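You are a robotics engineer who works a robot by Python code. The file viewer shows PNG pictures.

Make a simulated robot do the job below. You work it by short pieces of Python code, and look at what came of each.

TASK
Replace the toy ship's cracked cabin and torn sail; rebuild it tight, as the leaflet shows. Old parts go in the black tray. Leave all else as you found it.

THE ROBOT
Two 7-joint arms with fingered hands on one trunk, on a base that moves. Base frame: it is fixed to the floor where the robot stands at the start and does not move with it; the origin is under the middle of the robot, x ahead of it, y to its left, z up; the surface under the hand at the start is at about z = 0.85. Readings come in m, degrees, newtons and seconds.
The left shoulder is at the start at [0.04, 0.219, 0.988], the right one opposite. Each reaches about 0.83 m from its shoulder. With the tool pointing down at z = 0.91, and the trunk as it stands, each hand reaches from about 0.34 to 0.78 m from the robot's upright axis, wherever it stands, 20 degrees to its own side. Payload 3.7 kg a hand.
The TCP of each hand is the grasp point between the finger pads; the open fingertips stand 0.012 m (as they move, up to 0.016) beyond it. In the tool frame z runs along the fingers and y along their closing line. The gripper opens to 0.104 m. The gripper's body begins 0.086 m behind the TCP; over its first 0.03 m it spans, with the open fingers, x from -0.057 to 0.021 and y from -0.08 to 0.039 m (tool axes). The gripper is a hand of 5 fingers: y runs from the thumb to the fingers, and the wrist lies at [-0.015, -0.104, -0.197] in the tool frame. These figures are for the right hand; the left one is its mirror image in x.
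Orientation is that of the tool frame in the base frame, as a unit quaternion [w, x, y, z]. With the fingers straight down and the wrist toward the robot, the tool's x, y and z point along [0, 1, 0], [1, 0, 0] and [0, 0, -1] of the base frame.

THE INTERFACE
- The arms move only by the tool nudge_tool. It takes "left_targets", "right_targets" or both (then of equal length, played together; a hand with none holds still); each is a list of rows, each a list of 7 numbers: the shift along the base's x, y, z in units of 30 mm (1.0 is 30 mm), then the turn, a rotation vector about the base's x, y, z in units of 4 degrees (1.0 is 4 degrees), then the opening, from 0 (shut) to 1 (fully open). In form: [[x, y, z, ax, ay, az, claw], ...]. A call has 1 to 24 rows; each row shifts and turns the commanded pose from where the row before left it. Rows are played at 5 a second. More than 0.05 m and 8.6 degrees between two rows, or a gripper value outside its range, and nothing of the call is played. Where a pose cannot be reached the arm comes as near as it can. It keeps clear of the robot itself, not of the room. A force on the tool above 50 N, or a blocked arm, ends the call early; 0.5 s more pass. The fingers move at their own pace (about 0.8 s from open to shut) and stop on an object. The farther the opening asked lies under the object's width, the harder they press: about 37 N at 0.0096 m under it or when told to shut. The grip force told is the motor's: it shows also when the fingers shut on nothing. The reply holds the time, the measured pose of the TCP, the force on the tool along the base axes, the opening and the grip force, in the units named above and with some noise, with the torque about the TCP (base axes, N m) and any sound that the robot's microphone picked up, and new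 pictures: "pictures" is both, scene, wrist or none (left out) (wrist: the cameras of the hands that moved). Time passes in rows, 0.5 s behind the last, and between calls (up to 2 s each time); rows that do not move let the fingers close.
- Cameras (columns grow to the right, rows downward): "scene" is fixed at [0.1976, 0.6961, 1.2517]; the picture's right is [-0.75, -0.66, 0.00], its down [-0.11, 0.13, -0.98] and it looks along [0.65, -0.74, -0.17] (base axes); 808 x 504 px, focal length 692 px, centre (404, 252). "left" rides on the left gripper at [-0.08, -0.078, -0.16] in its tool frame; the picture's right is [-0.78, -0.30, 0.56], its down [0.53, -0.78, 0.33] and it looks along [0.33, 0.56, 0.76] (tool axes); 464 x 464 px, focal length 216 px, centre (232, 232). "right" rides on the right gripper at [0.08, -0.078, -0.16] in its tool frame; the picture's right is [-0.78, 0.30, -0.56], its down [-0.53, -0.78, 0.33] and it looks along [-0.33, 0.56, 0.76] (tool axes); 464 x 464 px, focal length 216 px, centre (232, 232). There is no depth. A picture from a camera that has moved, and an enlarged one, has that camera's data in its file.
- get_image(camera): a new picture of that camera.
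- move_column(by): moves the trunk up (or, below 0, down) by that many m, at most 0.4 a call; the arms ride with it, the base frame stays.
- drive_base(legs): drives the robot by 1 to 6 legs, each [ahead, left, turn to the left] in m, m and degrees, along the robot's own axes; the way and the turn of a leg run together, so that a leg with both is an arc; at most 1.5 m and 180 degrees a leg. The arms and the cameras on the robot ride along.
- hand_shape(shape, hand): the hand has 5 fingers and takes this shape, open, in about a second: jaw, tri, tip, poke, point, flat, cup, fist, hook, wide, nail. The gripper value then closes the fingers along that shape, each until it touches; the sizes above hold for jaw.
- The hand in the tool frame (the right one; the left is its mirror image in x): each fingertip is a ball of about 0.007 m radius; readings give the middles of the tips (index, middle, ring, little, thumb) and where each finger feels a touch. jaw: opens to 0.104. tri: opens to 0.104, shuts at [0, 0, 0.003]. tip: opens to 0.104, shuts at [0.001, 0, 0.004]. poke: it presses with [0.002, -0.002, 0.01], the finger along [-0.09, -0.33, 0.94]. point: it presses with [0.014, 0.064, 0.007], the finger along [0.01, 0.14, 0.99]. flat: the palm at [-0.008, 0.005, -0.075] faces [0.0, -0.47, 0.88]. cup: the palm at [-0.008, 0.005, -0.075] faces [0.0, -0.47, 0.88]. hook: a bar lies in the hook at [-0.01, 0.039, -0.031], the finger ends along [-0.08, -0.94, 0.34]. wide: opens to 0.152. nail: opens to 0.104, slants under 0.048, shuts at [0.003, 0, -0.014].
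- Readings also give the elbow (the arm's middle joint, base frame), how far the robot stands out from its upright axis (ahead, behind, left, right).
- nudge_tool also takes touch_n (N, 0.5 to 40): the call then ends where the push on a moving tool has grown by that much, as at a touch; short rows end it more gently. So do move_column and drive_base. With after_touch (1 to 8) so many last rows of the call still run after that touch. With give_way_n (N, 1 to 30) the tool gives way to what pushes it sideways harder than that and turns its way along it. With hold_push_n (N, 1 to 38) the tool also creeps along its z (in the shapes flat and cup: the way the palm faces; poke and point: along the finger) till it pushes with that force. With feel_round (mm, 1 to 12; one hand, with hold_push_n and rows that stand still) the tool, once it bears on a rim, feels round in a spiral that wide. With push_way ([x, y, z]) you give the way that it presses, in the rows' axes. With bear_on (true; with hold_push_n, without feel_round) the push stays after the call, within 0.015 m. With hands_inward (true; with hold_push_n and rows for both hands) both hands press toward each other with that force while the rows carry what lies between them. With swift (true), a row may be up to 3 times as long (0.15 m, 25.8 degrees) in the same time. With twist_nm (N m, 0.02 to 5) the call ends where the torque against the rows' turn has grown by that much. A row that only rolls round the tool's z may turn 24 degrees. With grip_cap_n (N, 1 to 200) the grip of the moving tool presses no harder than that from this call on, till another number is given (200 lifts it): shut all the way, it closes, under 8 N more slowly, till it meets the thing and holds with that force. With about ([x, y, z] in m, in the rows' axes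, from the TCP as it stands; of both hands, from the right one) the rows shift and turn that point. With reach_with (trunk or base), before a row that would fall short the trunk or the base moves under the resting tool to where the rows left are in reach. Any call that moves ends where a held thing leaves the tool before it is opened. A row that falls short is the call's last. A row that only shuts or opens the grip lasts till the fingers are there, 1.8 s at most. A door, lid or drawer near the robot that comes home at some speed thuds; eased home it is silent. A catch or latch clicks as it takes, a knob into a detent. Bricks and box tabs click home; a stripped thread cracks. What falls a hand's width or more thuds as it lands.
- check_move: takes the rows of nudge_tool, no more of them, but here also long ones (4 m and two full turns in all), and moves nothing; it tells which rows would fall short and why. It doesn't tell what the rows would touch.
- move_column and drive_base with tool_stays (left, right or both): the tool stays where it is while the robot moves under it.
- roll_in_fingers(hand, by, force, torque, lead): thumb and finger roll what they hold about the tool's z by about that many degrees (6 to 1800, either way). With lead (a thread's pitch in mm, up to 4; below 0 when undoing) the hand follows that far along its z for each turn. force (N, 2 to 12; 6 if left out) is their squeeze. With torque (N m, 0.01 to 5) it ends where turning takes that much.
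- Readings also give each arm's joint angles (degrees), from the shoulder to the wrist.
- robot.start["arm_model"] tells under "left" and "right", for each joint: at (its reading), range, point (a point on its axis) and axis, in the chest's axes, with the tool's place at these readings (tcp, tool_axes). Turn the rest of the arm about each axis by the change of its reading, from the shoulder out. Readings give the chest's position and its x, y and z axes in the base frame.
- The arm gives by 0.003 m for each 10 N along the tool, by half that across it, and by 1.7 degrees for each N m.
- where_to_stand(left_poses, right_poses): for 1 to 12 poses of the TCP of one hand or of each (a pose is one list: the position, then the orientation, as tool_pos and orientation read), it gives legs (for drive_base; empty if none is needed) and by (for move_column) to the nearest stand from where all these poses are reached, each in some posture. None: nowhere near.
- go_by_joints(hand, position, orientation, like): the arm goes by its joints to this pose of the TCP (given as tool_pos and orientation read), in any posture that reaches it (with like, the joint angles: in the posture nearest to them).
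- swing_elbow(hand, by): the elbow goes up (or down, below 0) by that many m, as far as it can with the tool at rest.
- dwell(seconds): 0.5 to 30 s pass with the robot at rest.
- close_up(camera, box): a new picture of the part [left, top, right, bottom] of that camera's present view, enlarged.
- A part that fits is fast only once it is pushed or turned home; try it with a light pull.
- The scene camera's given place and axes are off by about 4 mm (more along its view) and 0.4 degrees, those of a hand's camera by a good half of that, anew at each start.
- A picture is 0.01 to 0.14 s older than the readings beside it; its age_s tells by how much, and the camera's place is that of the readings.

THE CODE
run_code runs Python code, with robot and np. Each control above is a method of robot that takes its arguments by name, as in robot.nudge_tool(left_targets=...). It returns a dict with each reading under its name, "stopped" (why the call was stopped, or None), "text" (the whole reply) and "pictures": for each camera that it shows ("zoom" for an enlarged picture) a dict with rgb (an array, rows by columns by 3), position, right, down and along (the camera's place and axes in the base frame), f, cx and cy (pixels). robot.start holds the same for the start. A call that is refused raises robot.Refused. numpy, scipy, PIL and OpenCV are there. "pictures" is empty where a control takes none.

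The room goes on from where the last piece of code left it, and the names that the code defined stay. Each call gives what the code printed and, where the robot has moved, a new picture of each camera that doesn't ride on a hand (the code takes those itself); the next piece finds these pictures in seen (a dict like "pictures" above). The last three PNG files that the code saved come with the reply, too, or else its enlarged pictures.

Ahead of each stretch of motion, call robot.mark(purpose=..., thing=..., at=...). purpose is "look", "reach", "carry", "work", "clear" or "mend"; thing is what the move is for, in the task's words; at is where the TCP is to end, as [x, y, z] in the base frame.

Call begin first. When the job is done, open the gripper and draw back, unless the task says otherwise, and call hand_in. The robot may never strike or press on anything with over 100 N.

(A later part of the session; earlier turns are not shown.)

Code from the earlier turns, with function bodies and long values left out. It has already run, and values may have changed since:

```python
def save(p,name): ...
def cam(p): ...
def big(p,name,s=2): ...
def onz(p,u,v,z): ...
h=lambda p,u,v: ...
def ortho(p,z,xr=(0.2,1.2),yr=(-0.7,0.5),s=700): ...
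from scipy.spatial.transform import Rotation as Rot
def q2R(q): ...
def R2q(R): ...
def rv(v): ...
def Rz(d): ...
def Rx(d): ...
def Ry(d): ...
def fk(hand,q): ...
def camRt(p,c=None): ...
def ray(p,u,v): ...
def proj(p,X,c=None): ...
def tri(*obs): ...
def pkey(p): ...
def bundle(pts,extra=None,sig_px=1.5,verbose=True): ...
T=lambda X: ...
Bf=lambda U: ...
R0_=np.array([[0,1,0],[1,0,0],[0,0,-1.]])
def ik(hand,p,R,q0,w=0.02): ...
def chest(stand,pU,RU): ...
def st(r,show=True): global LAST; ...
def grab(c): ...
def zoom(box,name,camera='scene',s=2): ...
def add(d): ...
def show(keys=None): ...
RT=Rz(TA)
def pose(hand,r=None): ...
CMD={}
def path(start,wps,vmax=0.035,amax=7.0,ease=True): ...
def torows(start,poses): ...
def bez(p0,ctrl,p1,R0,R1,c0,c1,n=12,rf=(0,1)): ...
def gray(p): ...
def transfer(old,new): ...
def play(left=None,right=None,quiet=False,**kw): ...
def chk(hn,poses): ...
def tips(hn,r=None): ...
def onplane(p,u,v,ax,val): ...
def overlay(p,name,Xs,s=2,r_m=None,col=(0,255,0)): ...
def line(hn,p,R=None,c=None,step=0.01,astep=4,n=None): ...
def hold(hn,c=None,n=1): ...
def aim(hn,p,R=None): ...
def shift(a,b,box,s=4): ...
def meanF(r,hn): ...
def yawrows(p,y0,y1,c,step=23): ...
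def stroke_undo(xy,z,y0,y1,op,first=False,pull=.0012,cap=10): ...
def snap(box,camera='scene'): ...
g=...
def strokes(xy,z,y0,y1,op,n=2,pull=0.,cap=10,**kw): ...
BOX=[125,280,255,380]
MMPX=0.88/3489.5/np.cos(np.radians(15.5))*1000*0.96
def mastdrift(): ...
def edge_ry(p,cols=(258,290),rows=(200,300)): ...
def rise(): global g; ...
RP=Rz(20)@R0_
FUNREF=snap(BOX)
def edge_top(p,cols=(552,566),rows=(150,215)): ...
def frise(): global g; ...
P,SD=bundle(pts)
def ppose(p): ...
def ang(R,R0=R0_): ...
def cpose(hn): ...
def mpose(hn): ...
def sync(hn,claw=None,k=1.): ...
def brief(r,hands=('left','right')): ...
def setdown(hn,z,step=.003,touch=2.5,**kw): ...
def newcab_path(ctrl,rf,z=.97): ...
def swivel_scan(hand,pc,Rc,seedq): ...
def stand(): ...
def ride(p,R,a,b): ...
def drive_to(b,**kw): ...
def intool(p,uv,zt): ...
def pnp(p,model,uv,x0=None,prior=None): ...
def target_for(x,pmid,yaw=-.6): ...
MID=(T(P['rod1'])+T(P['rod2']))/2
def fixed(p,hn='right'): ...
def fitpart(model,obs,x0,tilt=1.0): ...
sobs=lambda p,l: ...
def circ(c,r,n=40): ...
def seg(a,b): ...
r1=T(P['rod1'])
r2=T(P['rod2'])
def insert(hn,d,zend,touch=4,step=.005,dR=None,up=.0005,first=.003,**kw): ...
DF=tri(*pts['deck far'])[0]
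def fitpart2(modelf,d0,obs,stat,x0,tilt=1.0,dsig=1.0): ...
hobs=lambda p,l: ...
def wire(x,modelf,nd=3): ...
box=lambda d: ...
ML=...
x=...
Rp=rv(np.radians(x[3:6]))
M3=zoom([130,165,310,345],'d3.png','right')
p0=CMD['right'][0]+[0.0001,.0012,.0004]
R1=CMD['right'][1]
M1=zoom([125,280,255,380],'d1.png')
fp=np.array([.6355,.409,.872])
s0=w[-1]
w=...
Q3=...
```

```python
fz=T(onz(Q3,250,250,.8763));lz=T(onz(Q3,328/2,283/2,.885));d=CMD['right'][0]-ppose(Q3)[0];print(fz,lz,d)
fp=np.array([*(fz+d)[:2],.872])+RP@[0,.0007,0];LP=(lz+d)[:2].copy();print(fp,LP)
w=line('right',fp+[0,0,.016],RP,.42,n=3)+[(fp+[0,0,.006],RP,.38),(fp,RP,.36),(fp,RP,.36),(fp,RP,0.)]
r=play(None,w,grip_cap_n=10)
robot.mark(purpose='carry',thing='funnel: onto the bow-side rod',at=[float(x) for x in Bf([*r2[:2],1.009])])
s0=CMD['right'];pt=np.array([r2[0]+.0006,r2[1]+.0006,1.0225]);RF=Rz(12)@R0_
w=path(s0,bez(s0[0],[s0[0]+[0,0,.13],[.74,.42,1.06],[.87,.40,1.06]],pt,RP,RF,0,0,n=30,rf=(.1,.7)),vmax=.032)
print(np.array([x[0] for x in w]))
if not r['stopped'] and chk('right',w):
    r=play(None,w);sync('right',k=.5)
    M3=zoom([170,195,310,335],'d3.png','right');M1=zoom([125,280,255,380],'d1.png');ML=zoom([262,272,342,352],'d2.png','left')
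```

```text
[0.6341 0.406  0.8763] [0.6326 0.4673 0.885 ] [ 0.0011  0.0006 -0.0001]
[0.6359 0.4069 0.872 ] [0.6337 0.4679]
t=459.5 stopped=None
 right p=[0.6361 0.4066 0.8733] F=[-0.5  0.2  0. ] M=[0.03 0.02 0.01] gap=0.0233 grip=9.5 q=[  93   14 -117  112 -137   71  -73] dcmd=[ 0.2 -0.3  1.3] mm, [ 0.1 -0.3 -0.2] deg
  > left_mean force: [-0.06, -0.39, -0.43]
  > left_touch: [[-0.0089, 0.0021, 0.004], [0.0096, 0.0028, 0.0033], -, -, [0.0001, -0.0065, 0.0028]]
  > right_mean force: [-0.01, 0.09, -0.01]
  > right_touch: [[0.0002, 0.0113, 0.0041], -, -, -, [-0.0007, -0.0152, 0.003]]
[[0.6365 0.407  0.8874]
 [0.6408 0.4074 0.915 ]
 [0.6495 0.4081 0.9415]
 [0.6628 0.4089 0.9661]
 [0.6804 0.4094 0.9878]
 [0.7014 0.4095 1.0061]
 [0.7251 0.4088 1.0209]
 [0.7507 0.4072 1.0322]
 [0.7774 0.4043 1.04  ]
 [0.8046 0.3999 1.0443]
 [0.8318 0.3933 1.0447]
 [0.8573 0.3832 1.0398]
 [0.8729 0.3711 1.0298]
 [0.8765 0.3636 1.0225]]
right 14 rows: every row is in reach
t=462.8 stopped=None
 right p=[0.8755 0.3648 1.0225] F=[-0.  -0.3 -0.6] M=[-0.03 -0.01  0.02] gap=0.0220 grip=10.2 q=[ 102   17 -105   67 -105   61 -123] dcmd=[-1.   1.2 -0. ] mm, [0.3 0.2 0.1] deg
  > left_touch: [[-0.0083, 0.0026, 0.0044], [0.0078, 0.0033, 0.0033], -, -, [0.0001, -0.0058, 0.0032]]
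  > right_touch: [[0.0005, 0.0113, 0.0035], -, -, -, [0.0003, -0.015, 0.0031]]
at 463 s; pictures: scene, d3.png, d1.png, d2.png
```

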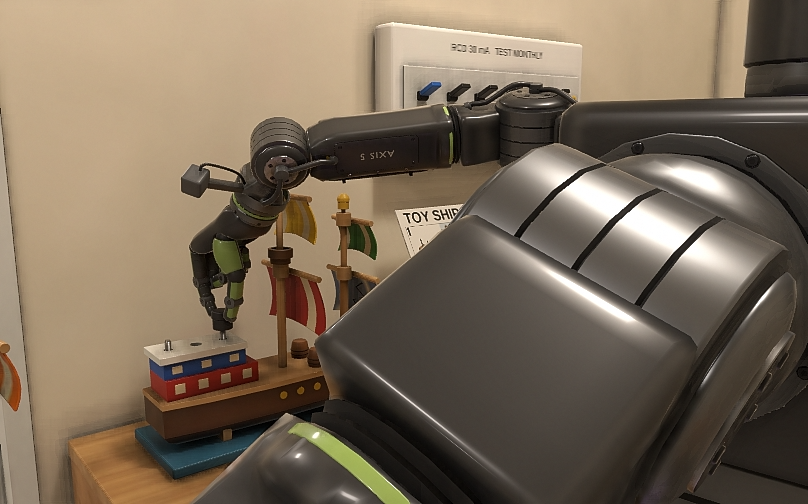

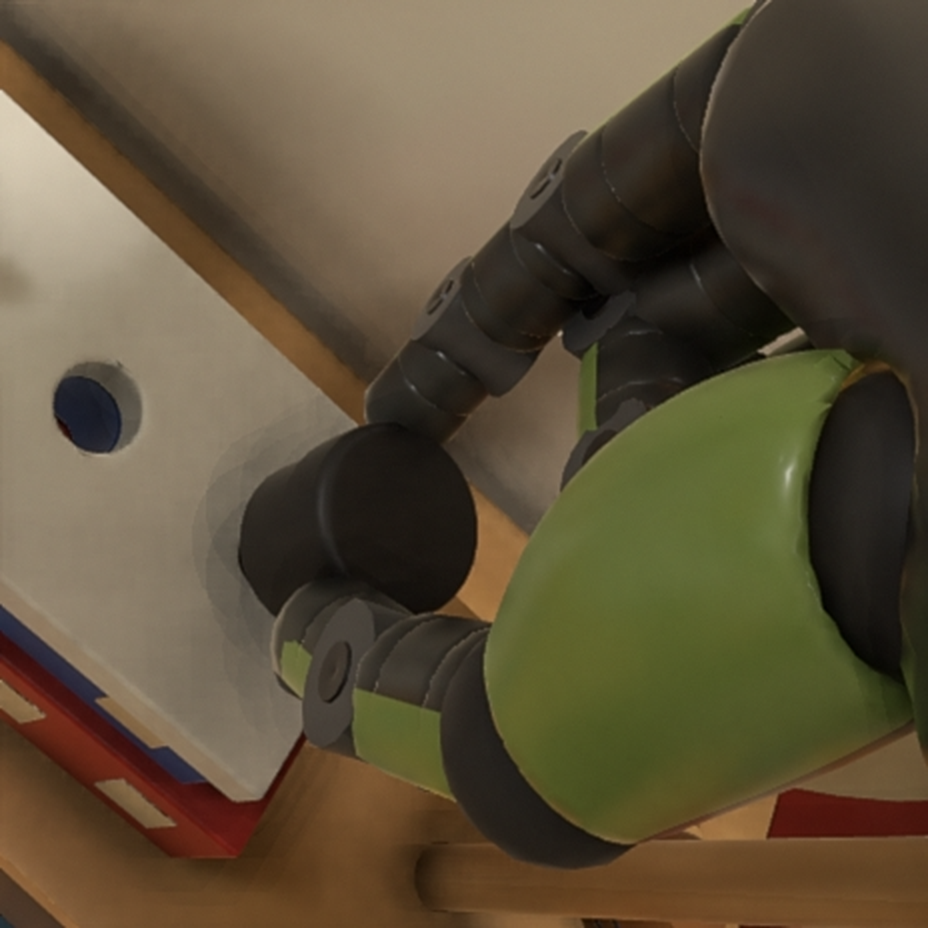

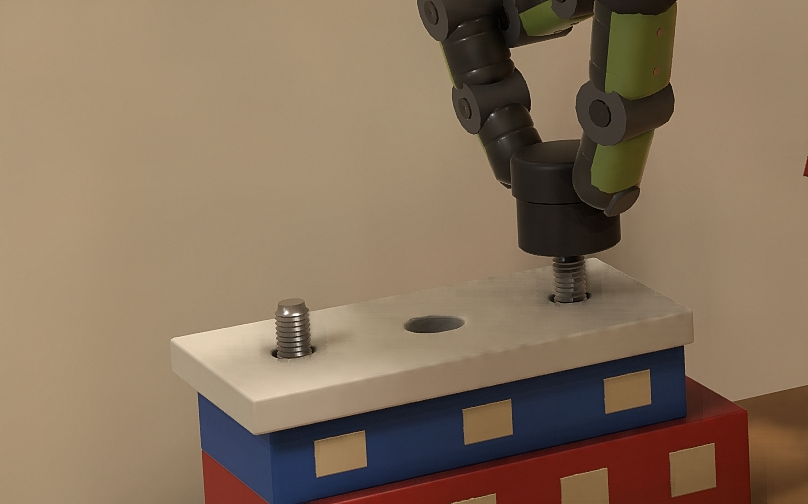

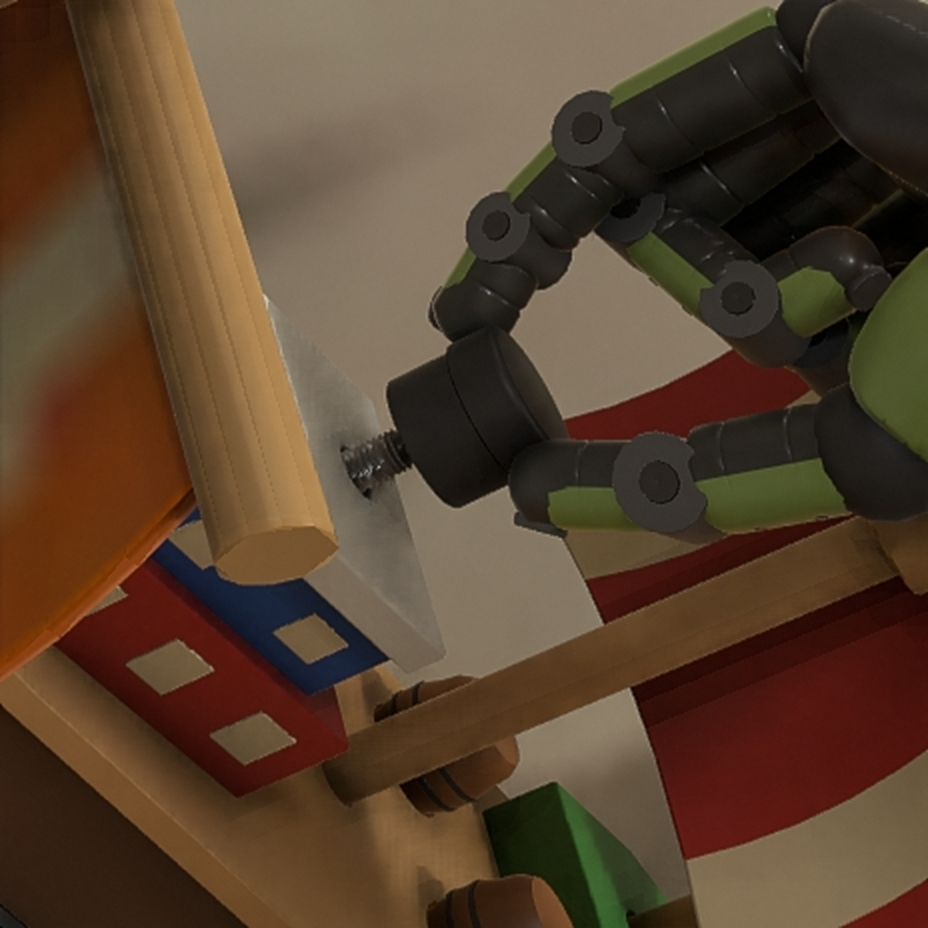

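```python
def nutov(c,zb,hh=.0233,rb=.0128,rt=.0139): return [circ([*c[:2],zb],rb),circ([*c[:2],zb+hh],rt),circ([*MID[:2],.9857],.0071),circ([*c[:2],.9857],.005)]
ov=nutov(r2,.9992)
overlay(M3,'d3.png',ov,2);overlay(M1,'d1.png',ov,2);overlay(ML,'d2.png',ov,2)
```

```text
at 463 s; pictures: d3.png, d1.png, d2.png
```

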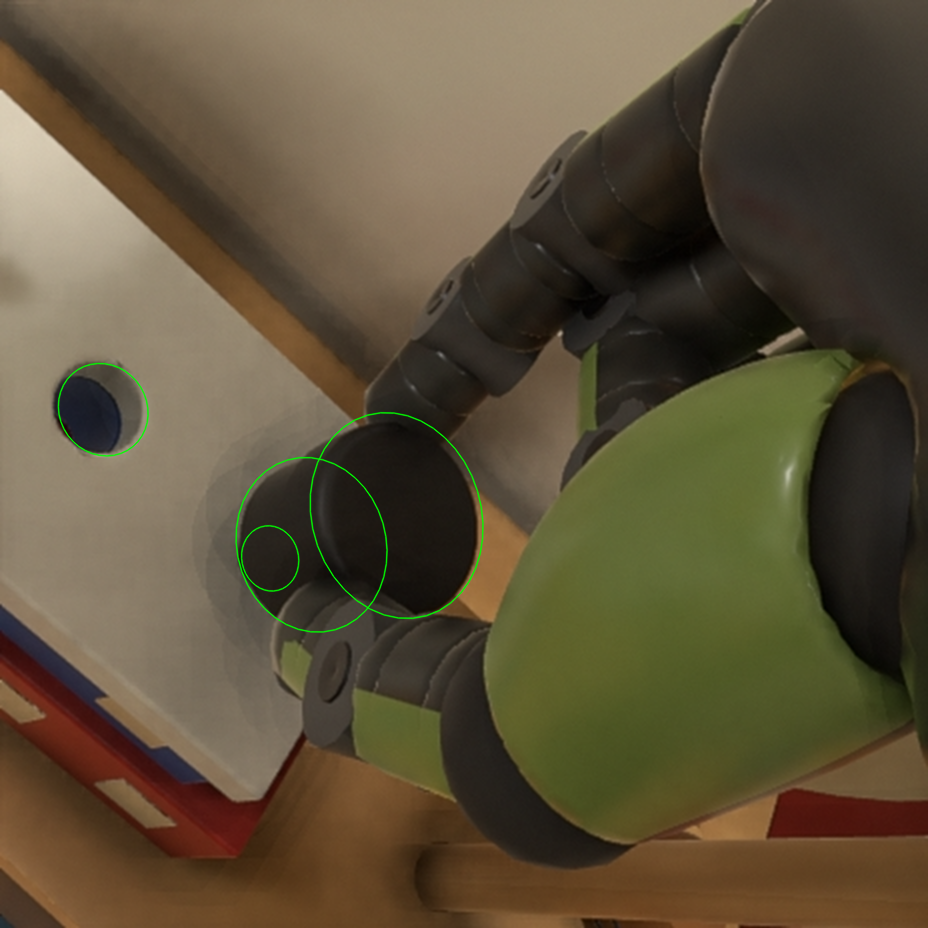

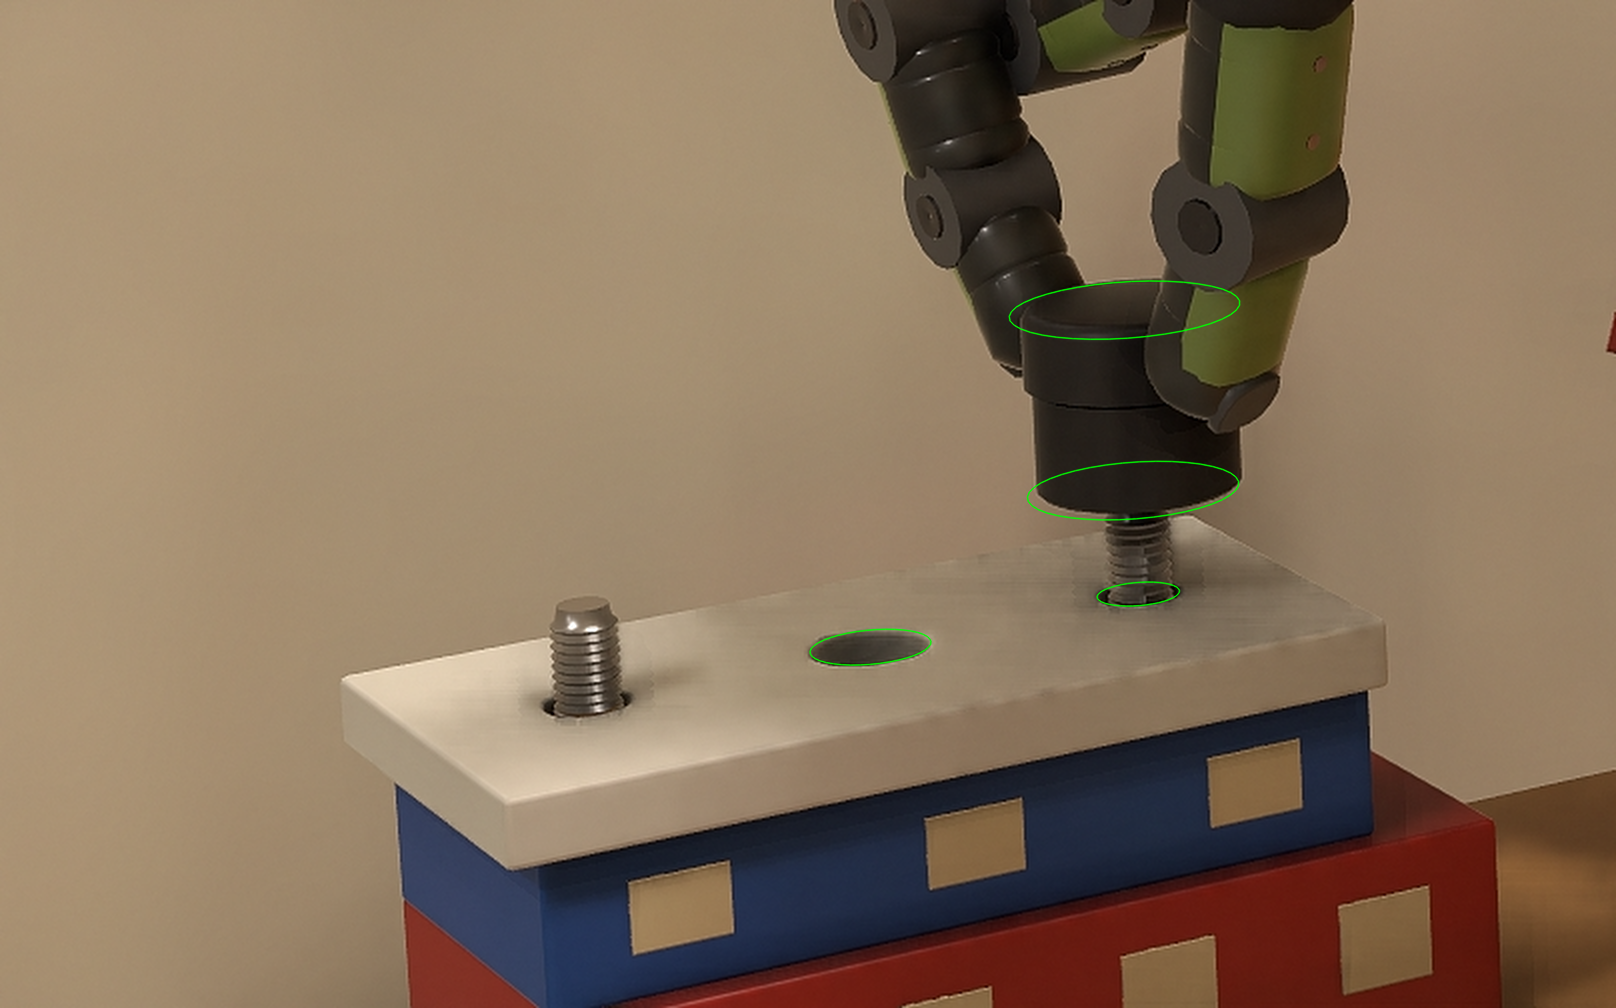

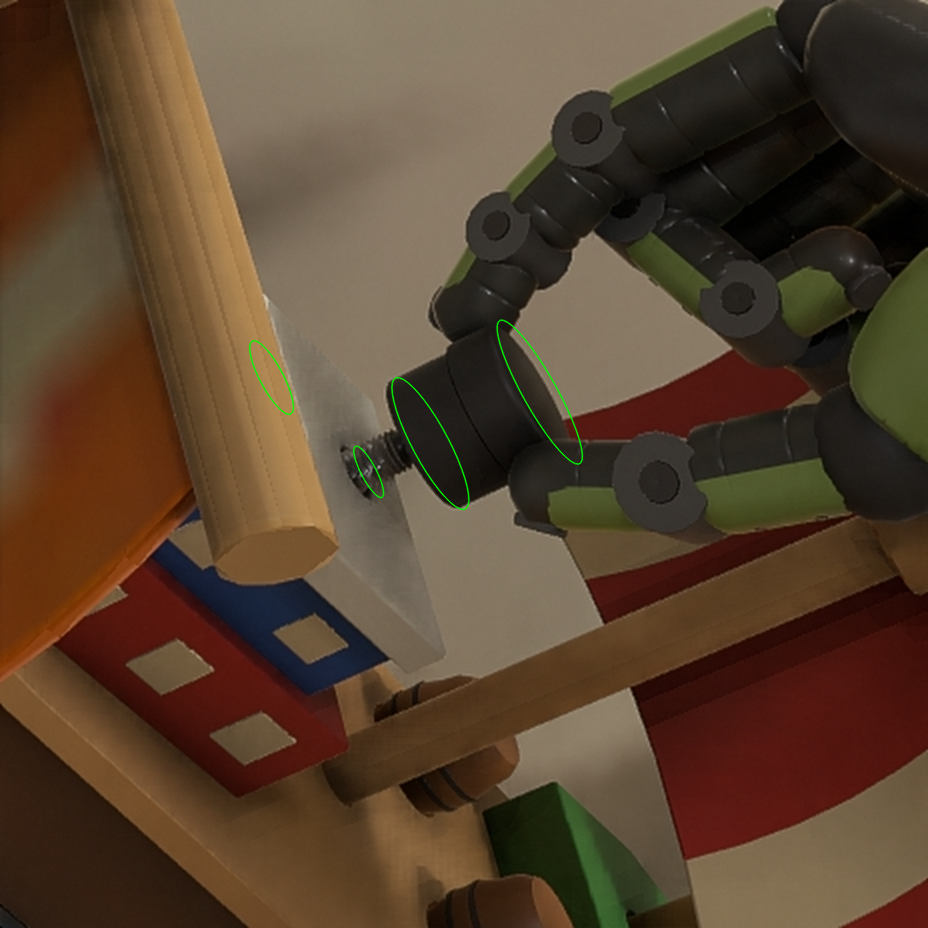

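```python
r=insert('right',(.00035,.0006),1.0095,touch=3,up=0,first=.0015,step=.002)
M3=zoom([170,195,310,335],'d3.png','right');M1=zoom([125,280,255,380],'d1.png');print(frise())
```

```text
t=465.3 stopped=stopped in row 9 (right hand): the force on the tool changed by as much as was asked; the 
 right p=[0.8768 0.365  1.0118] F=[-1.3  1.3  1.3] M=[-0.02 -0.01 -0.03] gap=0.0219 grip=9.7 q=[ 101   17 -106   67 -106   60 -122] dcmd=[0.5 0.2 2.3] mm, [ 0.2 -0.   0. ] deg
  > left_touch: [[-0.0094, 0.0024, 0.0045], [0.0085, 0.0032, 0.0032], -, -, [0.0003, -0.0051, 0.0031]]
  > right_touch: [[-0.0003, 0.0104, 0.0043], -, -, -, [-0.0001, -0.0145, 0.0027]]
3.710578029859551
at 465 s; pictures: scene, d3.png, d1.png
```

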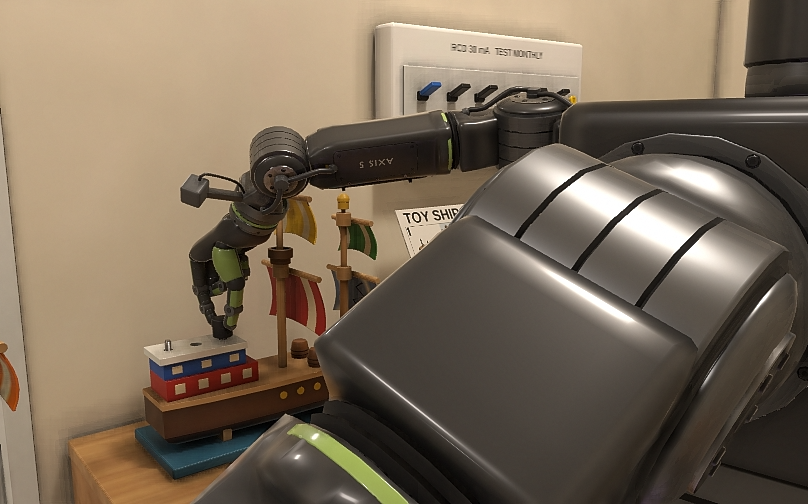

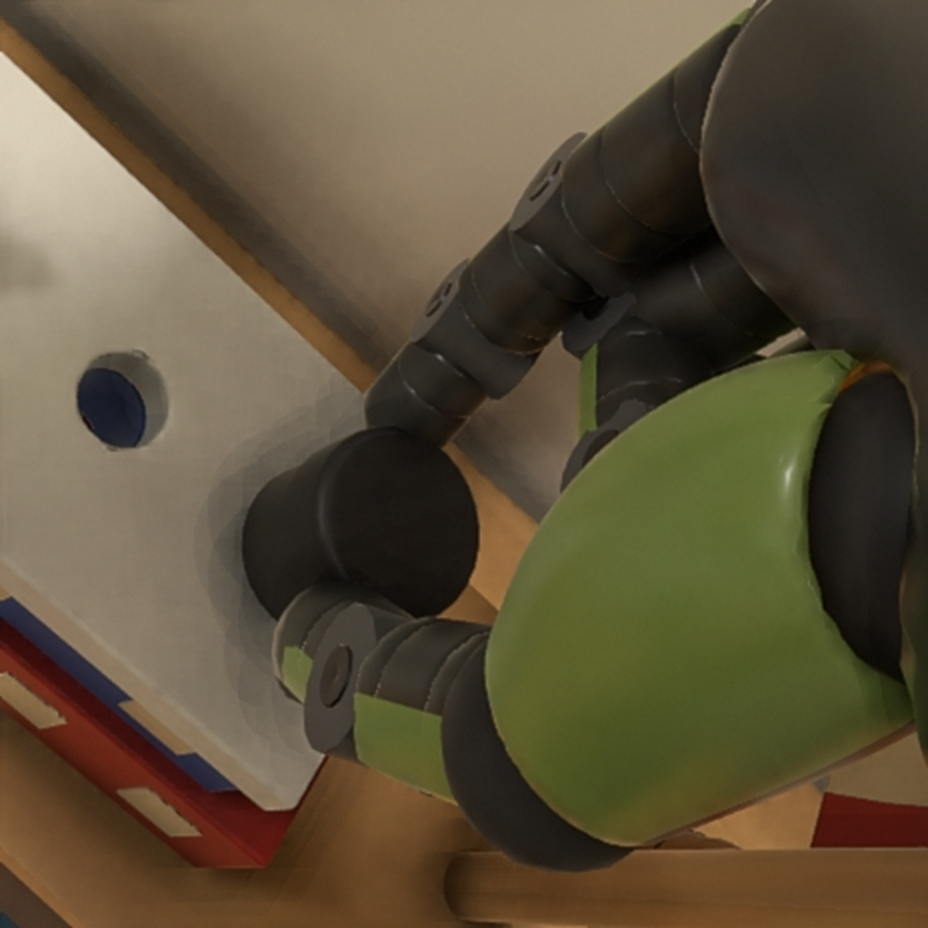

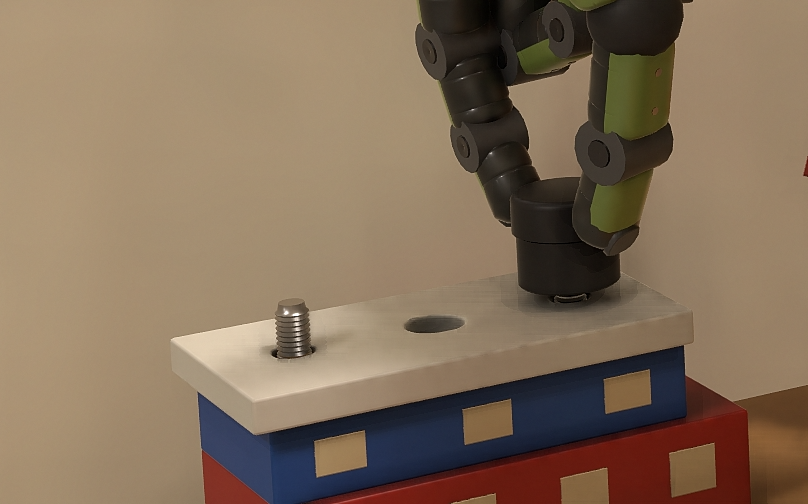

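```python
robot.mark(purpose='work',thing='funnel: screw it tight',at=[float(x) for x in Bf([*r2[:2],1.005])])
def edge_top2(p,cols,rows=(150,212)):
    a=gray(p).astype(float)[rows[0]:rows[1],cols[0]:cols[1]].mean(1)
    k=len(a)-1;dark=a[-6:].mean()
    while a[k]<dark+30:k-=1
    hi=a[k-5:k-2].mean();lo=a[k+3:k+6].mean();mid=(hi+lo)/2;k-=3
    while a[k+1]>mid:k+=1
    return rows[0]+k+(a[k]-mid)/(a[k]-a[k+1])
f1=edge_top2(FUNREF,(596,606))
def frise2():
    global g
    g=snap(BOX);return (f1-edge_top2(g,(596,606),(130,205)))*MMPX*1.03
p=CMD['right'][0]+[-.0003,0,-.0007];CMD['right'][1]=Rz(12)@R0_
w=[(p,Rz(12)@R0_,0.)]+yawrows(p,12,-28,0.,step=14)+[(p,Rz(-28)@R0_,0.)]
r=play(None,w);last=frise2();print(last)
def strokes_in(xy,z,y0,y1,op,n=2,push=0.,cap=10,**kw):
    p=np.array([xy[0],xy[1],z]);w=[]
    ycur=np.degrees(Rot.from_matrix(CMD['right'][1]@R0_.T).as_rotvec()[2]);pc=CMD['right'][0]
    for k in range(n):
        w+=[(pc,Rz(ycur)@R0_,op)]
        if np.linalg.norm(pc-p)>1e-5: w+=[(p,Rz(ycur)@R0_,op)]
        w+=yawrows(p,ycur,y0,op)+[(p,Rz(y0)@R0_,op),(p,Rz(y0)@R0_,0.)]
        pc=p-[0,0,push]
        if push: w+=[(pc,Rz(y0)@R0_,0.)]
        w+=yawrows(pc,y0,y1,0.)+[(pc,Rz(y1)@R0_,0.)];ycur=y1
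    return play(None,w,quiet=True,grip_cap_n=cap,**kw)
big(g,'d1.png',1)
```

```text
t=466.7 stopped=None
 right p=[0.8777 0.3637 1.0117] F=[ 1.4 -0.4  2.1] M=[-0.04  0.    0.  ] gap=0.0214 grip=10.6 q=[ 101    3 -109   52 -107   81  -89] dcmd=[ 1.7 -1.1  0.5] mm, [ 0.1 -0.2 -0. ] deg
  > left_touch: [[-0.0092, 0.0032, 0.0032], [0.0082, 0.003, 0.0024], -, -, [0.0001, -0.0065, 0.0024]]
  > right_touch: [[0.0007, 0.011, 0.0036], -, -, -, [-0.0029, -0.0136, 0.0031]]
3.601351933532228
at 467 s; pictures: scene, d1.png
```

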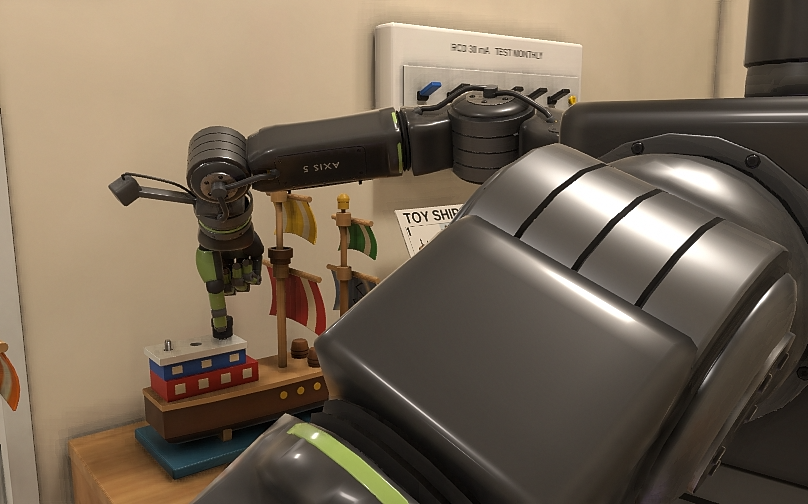

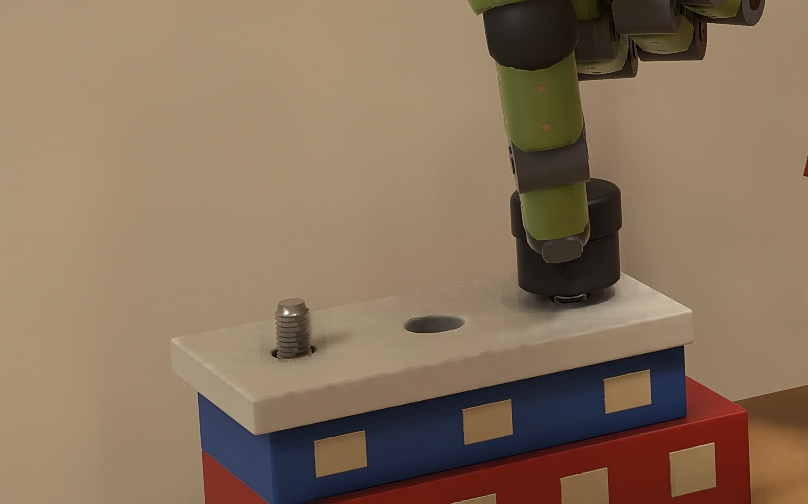

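```python
fxy=[CMD['right'][0][0]-.0005,CMD['right'][0][1]-.0003]
for i in range(15):
    r=strokes_in(fxy,1.0042+last/1000,14,-28,.345,n=2 if last>.45 else 1)
    hh=frise2();print(i,'t=%.0f'%r['clock'],r['stopped'],'rise %.2f'%hh,'gap',r['right_finger_gap'],pose('right')[0],(RT.T@r['right_wrist_force']).round(1),r['right_ft_torque'],[l for l in r['text'].split('\n') if 'sound' in l or 'hear' in l])
    d=last-hh;last=hh
    if r['stopped'] or d<0.08 or hh<.24: break
big(g,'d1.png',1);print(mastdrift())
```

```text
0 t=474 None rise 3.34 gap 0.0201 [0.8757 0.3627 1.0071] [ 0.9 -1.8  0. ] [-0.01, -0.01, 0.01] []
1 t=481 None rise 3.11 gap 0.0188 [0.8761 0.363  1.0066] [ 2.6 -0.7  0. ] [0.01, -0.01, 0.05] []
2 t=489 None rise 2.88 gap 0.0208 [0.8778 0.3637 1.0069] [ 2.7 -1.4 -0.1] [0.0, -0.05, 0.01] []
3 t=496 None rise 2.62 gap 0.0191 [0.8771 0.3631 1.0078] [ 1.5 -1.9  0.3] [-0.04, -0.03, 0.03] []
4 t=504 None rise 2.38 gap 0.0206 [0.8769 0.3633 1.0081] [ 0.4 -0.6  0.4] [0.02, 0.02, 0.01] []
5 t=511 None rise 2.12 gap 0.0183 [0.8773 0.3629 1.0076] [ 2.7 -0.5  0.9] [-0.01, -0.05, 0.01] []
6 t=518 None rise 1.87 gap 0.0211 [0.8783 0.3641 1.0069] [ 2.7  1.1 -0.7] [0.01, 0.01, 0.05] []
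7 t=526 None rise 1.64 gap 0.0195 [0.8781 0.3633 1.0081] [ 2.4 -0.5  0.4] [0.01, -0.04, 0.03] []
8 t=533 None rise 1.39 gap 0.0195 [0.8759 0.3628 1.0061] [ 1.8 -2.2  0.2] [-0.01, 0.0, 0.01] []
9 t=541 None rise 1.13 gap 0.0234 [0.8765 0.362  1.0055] [ 1.3 -1.6  0. ] [0.02, 0.01, 0.03] []
10 t=548 None rise 0.88 gap 0.0206 [0.8768 0.3618 1.0058] [ 1.7 -1.3  0. ] [-0.01, -0.02, 0.02] []
11 t=556 None rise 0.64 gap 0.0196 [0.8771 0.3635 1.0045] [ 1.5 -2.1 -0.1] [-0.02, 0.02, 0.02] []
12 t=564 None rise 0.38 gap 0.0205 [0.8771 0.3636 1.0048] [ 1.9 -0.3  0.2] [-0.04, -0.03, 0.04] []
13 t=568 None rise 0.26 gap 0.0234 [0.8786 0.363  1.006 ] [2.8 0.9 0.3] [-0.02, 0.01, 0.02] []
14 t=572 None rise 0.14 gap 0.02 [0.8778 0.3627 1.0056] [ 1.8 -2.2  0.7] [-0.02, -0.04, 0.04] []
[-0.9  4. ]
at 572 s; pictures: scene, d1.png
```

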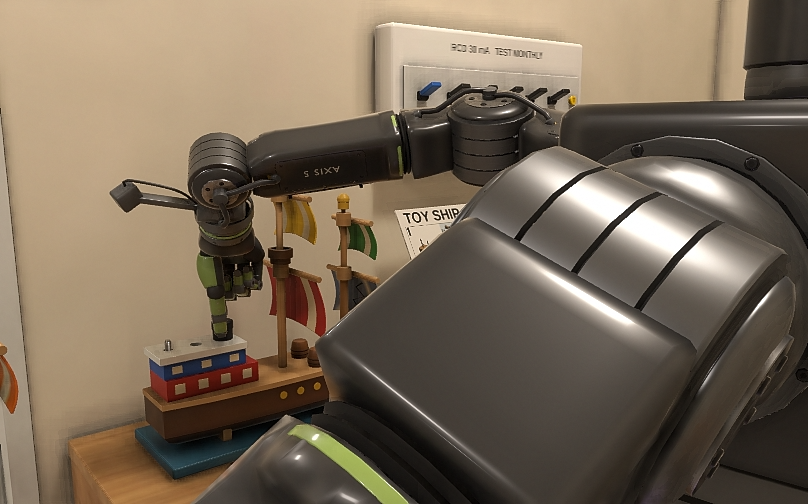

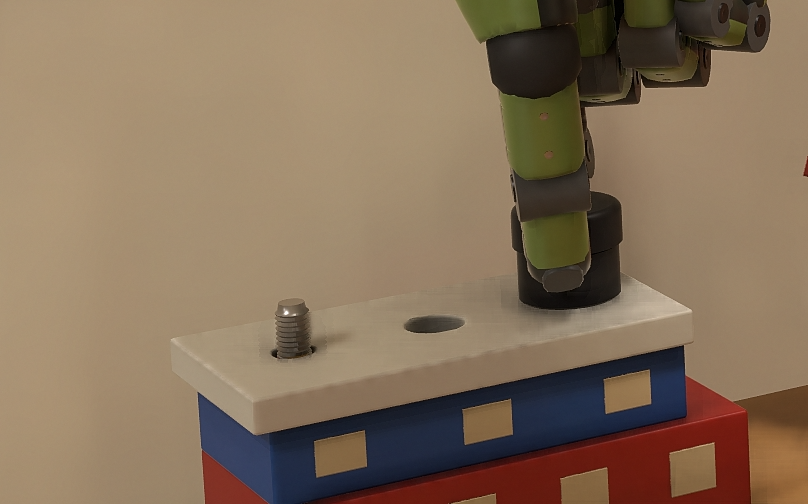

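```python
def regrip(xy,z,y0,op,cap):
    p=np.array([xy[0],xy[1],z]);ycur=np.degrees(Rot.from_matrix(CMD['right'][1]@R0_.T).as_rotvec()[2]);pc=CMD['right'][0]
    w=[(pc,Rz(ycur)@R0_,op),(p,Rz(ycur)@R0_,op)]+yawrows(p,ycur,y0,op)+[(p,Rz(y0)@R0_,op),(p,Rz(y0)@R0_,0.)]
    return play(None,w,quiet=True,grip_cap_n=cap)
def tighten(ys,lim,meas):
    p=CMD['right'][0]
    for y in ys:
        r=play(None,[(p,Rz(y)@R0_,0.)],quiet=True);tq=r['right_ft_torque'][2]
        print(y,r['stopped'],'Mz',tq,(RT.T@r['right_wrist_force']).round(1),r['right_finger_gap'],'h %.3f'%meas(y),r['right_touch'][0],r['right_touch'][4],[l for l in r['text'].split('\n') if 'sound' in l or 'hear' in l])
        if r['stopped'] or tq>=lim: break
    return y,tq
r=regrip([fxy[0]+.0004,fxy[1]-.0003],1.0042,14,.345,16)
y,tq=tighten([0,-8,-15,-22,-28],.11,lambda y:frise() if y>-5 else frise2())
big(g,'d1.png',1)
```

```text
0 None Mz 0.04 [0.9 1.4 0.2] 0.0192 h -0.042 [0.0002, 0.0111, 0.0044] [-0.0018, -0.0147, 0.0024] []
Traceback (most recent call last):
  File "code96", line 10, in tighten
    print(y,r['stopped'],'Mz',tq,(RT.T@r['right_wrist_force']).round(1),r['right_finger_gap'],'h %.3f'%meas(y),r['right_touch'][0],r['right_touch'][4],[l for l in r['text'].split('\n') if 'sound' in l or 'hear' in l])
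                                                                                                       ~~~~^^^
  File "code96", line 14, in <lambda>
    y,tq=tighten([0,-8,-15,-22,-28],.11,lambda y:frise() if y>-5 else frise2())
                                                                      ~~~~~~^^
  File "code94", line 13, in frise2
    g=snap(BOX);return (f1-edge_top2(g,(596,606),(130,205)))*MMPX*1.03
                           ~~~~~~~~~^^^^^^^^^^^^^^^^^^^^^^^
  File "code94", line 6, in edge_top2
    while a[k]<dark+30:k-=1
          ~^^^
IndexError: index -76 is out of bounds for axis 0 with size 75
at 576 s; pictures: scene, 488_zoom.png, 490_zoom.png
```

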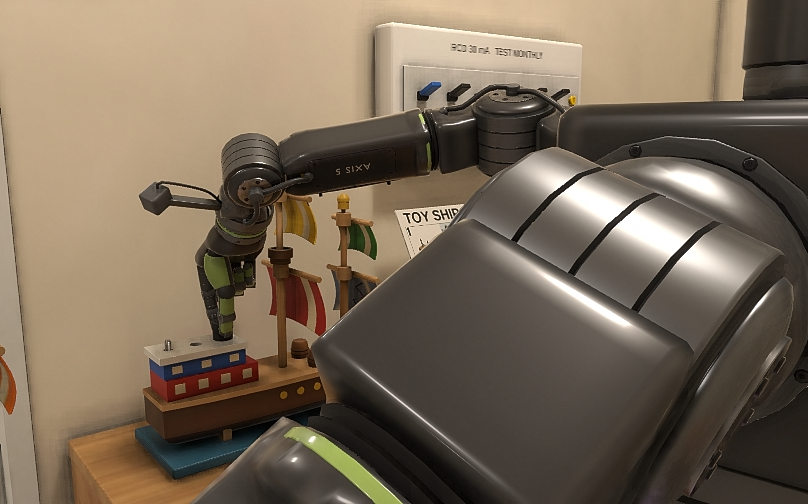

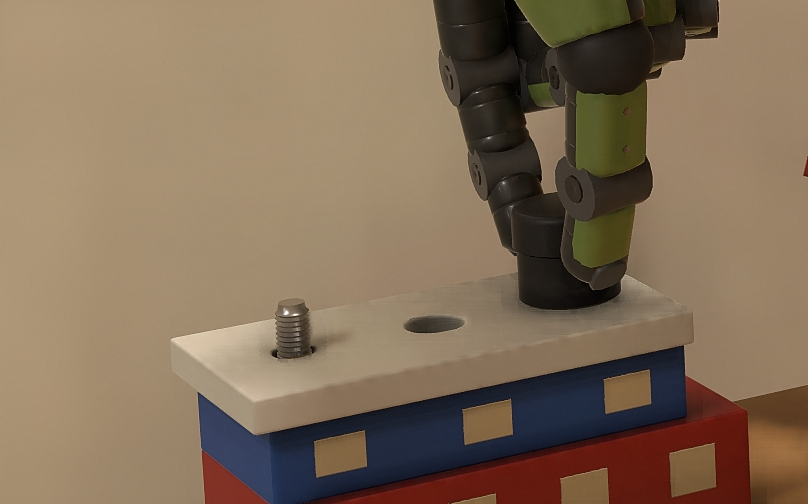

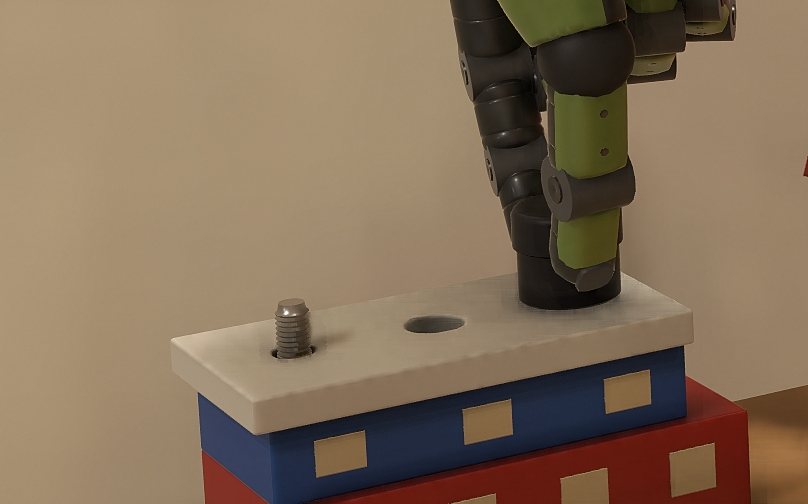

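```python
import inspect
print(CMD['right'][0],CMD['right'][2],CMD['left'][0],CMD['left'][2])
p=zoom(BOX,'z1.png','scene')
```

```text
[0.8759 0.3642 1.0042] 0.0 [0.7099 0.6634 1.061 ] 0.0
at 576 s; pictures: z1.png
```

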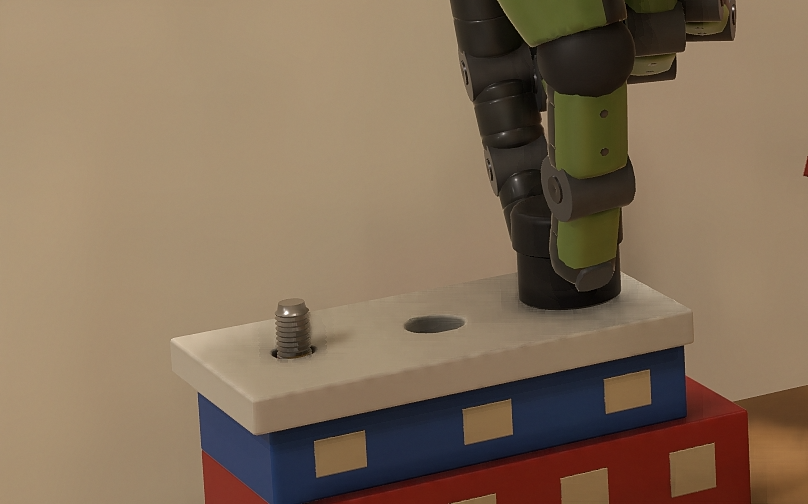

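```python
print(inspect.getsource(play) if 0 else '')
robot.mark(purpose='work',thing='funnel',at=[float(x) for x in Bf(CMD['right'][0])])
print(np.degrees(Rot.from_matrix(CMD['right'][1]@R0_.T).as_rotvec()))
y,tq=tighten([-15,-22,-28],.11,lambda y: frise2() if y<=-26 else 0)
p=zoom(BOX,'z1.png','scene')
```

```text
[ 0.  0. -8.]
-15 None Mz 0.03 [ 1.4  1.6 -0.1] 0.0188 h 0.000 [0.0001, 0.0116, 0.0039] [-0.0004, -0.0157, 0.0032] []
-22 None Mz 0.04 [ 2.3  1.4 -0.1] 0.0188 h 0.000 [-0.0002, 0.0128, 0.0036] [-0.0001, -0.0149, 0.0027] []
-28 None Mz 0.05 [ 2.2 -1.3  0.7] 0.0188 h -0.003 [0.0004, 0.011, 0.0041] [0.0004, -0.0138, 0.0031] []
at 578 s; pictures: scene, z1.png
```

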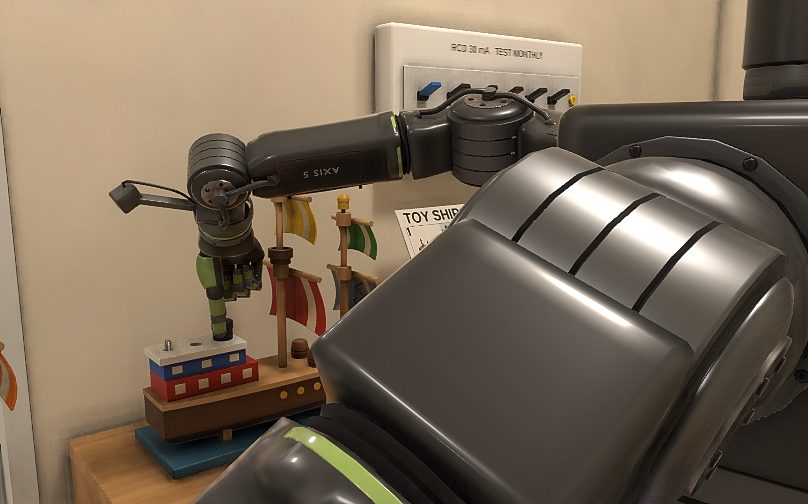

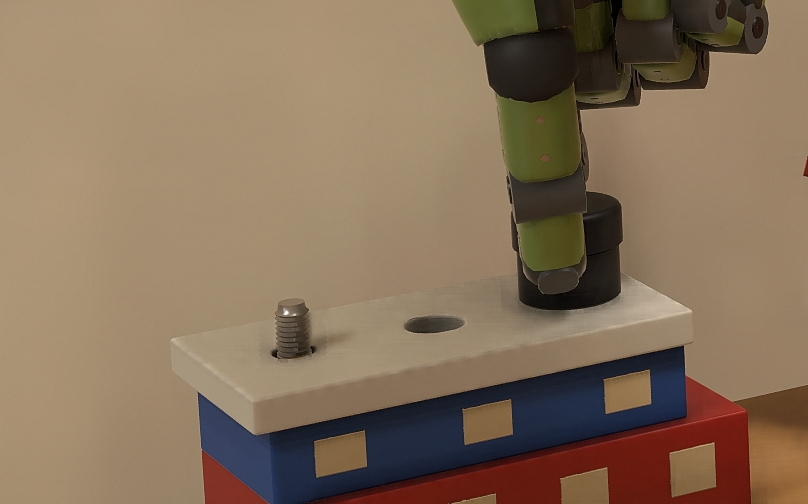

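```python
xy=CMD['right'][0][:2].copy()
r=regrip(xy,1.0042,14,.345,16);print(r['stopped'],r['right_ft_torque'],r['right_finger_gap'])
y,tq=tighten([8,2,-4,-10,-16,-22,-28],.10,lambda y: frise2() if y<=-26 else 0)
p=zoom(BOX,'z1.png','scene')
```

```text
None [-0.03, -0.01, -0.01] 0.0192
8 None Mz 0.02 [ 1.  -0.5  1.5] 0.0189 h 0.000 [0.0009, 0.0115, 0.0052] [-0.0015, -0.0154, 0.0026] []
2 None Mz 0.03 [ 2.  -2.5  2. ] 0.0183 h 0.000 [0.0019, 0.0112, 0.0057] [-0.0011, -0.0153, 0.0027] []
-4 None Mz 0.07 [ 2.7 -2.5  2.5] 0.0183 h 0.000 [0.0022, 0.0111, 0.0044] [-0.0006, -0.0147, 0.0027] []
-10 None Mz 0.08 [ 1.3 -3.3  3. ] 0.018 h 0.000 [0.0016, 0.0117, 0.0049] [0.0014, -0.0157, 0.0028] []
-16 None Mz 0.02 [ 1.9 -3.   2.9] 0.0177 h 0.000 [0.0011, 0.0115, 0.0048] [0.0007, -0.014, 0.0034] []
-22 None Mz 0.1 [ 0.4 -3.7  1.1] 0.0176 h 0.000 [0.0024, 0.0117, 0.0048] [0.0004, -0.0143, 0.0032] []
at 586 s; pictures: scene, z1.png
```

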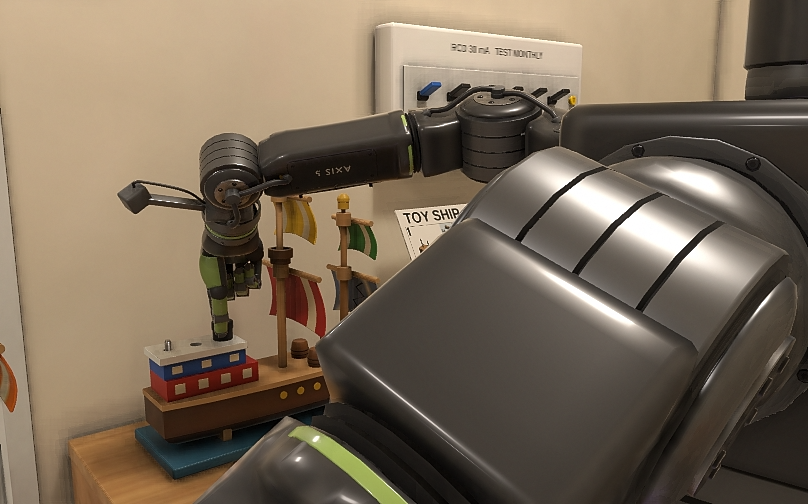

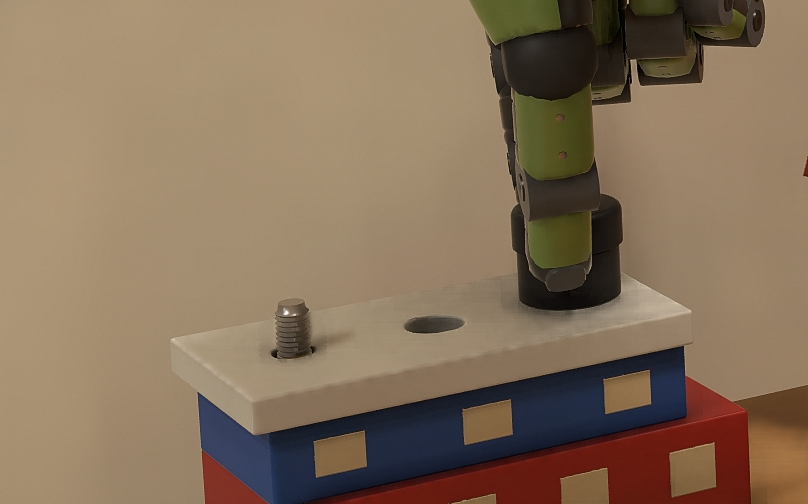

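```python
try: print(frise2(),frise2())
except Exception as e: print('err',e)
r=st(robot.dwell(seconds=1.0),False);print(r['right_ft_torque'],r['right_wrist_force'],r['right_finger_gap'])
print(r['text'])
p=zoom([195,305,245,350],'z1.png','scene')
```

```text
-0.20487533660116225 -0.20039581733781198
[-0.01, -0.04, 0.05] [0.3, -3.6, 1.0] 0.0176
clock: 586.9
left_tool_pos: [0.8146, 0.5266, 1.0596]
left_orientation: [0.571, 0.419, 0.572, -0.414]
left_wrist_force: [-0.1, -0.2, -0.1]
left_mean force: [-0.04, 0.14, -0.3]
left_ft_torque: [0.0, -0.01, 0.02]
left_finger_gap: 0.0001
left_grip_force: 8.1
left_shape: tri
left_fingertips: [[-0.0091, 0.0037, 0.0034], [0.009, 0.0046, 0.0033], [0.0248, -0.0039, -0.0664], [0.0367, -0.0054, -0.0709], [-0.0008, -0.0086, 0.0034]]
left_touch: [[-0.0084, 0.0025, 0.0036], [0.0085, 0.003, 0.0026], -, -, [-0.0017, -0.0068, 0.0038]]
left_joint angles: [22.0, 57.5, -22.7, 96.9, 133.9, -20.1, 17.1]
left_elbow: [0.3653, 0.7397, 1.0281]
right_tool_pos: [0.9264, 0.2048, 1.0052]
right_orientation: [0.002, 0.875, 0.485, 0.001]
right_wrist_force: [0.3, -3.6, 1.0]
right_mean force: [-0.4, -4.24, 1.63]
right_ft_torque: [-0.01, -0.04, 0.05]
right_finger_gap: 0.0176
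right_grip_force: 15.4
right_shape: tip
right_fingertips: [[0.0037, 0.0159, 0.0053], [-0.0094, -0.0021, -0.058], [-0.0254, -0.0042, -0.0652], [-0.0364, -0.0056, -0.0703], [0.0047, -0.0186, 0.0025]]
right_touch: [[0.0023, 0.0118, 0.0048], -, -, -, [0.0021, -0.0141, 0.0035]]
right_joint angles: [101.3, 5.9, -109.5, 56.3, -108.1, 77.8, -91.8]
right_elbow: [0.6245, 0.0389, 1.2386]
trunk travel left (down, up): [-0.423, 0.049]
robot x, y, heading: [0.2581, 0.2576, 2.2]
stands out: [0.705, 0.328, 0.558, 0.309]
chest position: [0.2634, 0.2588, 1.1837]
chest axes: [[0.9992, 0.0387, -0.0025], [-0.0387, 0.9993, -0.0008], [0.0024, 0.0009, 1.0]]
at 587 s; pictures: scene, z1.png
```

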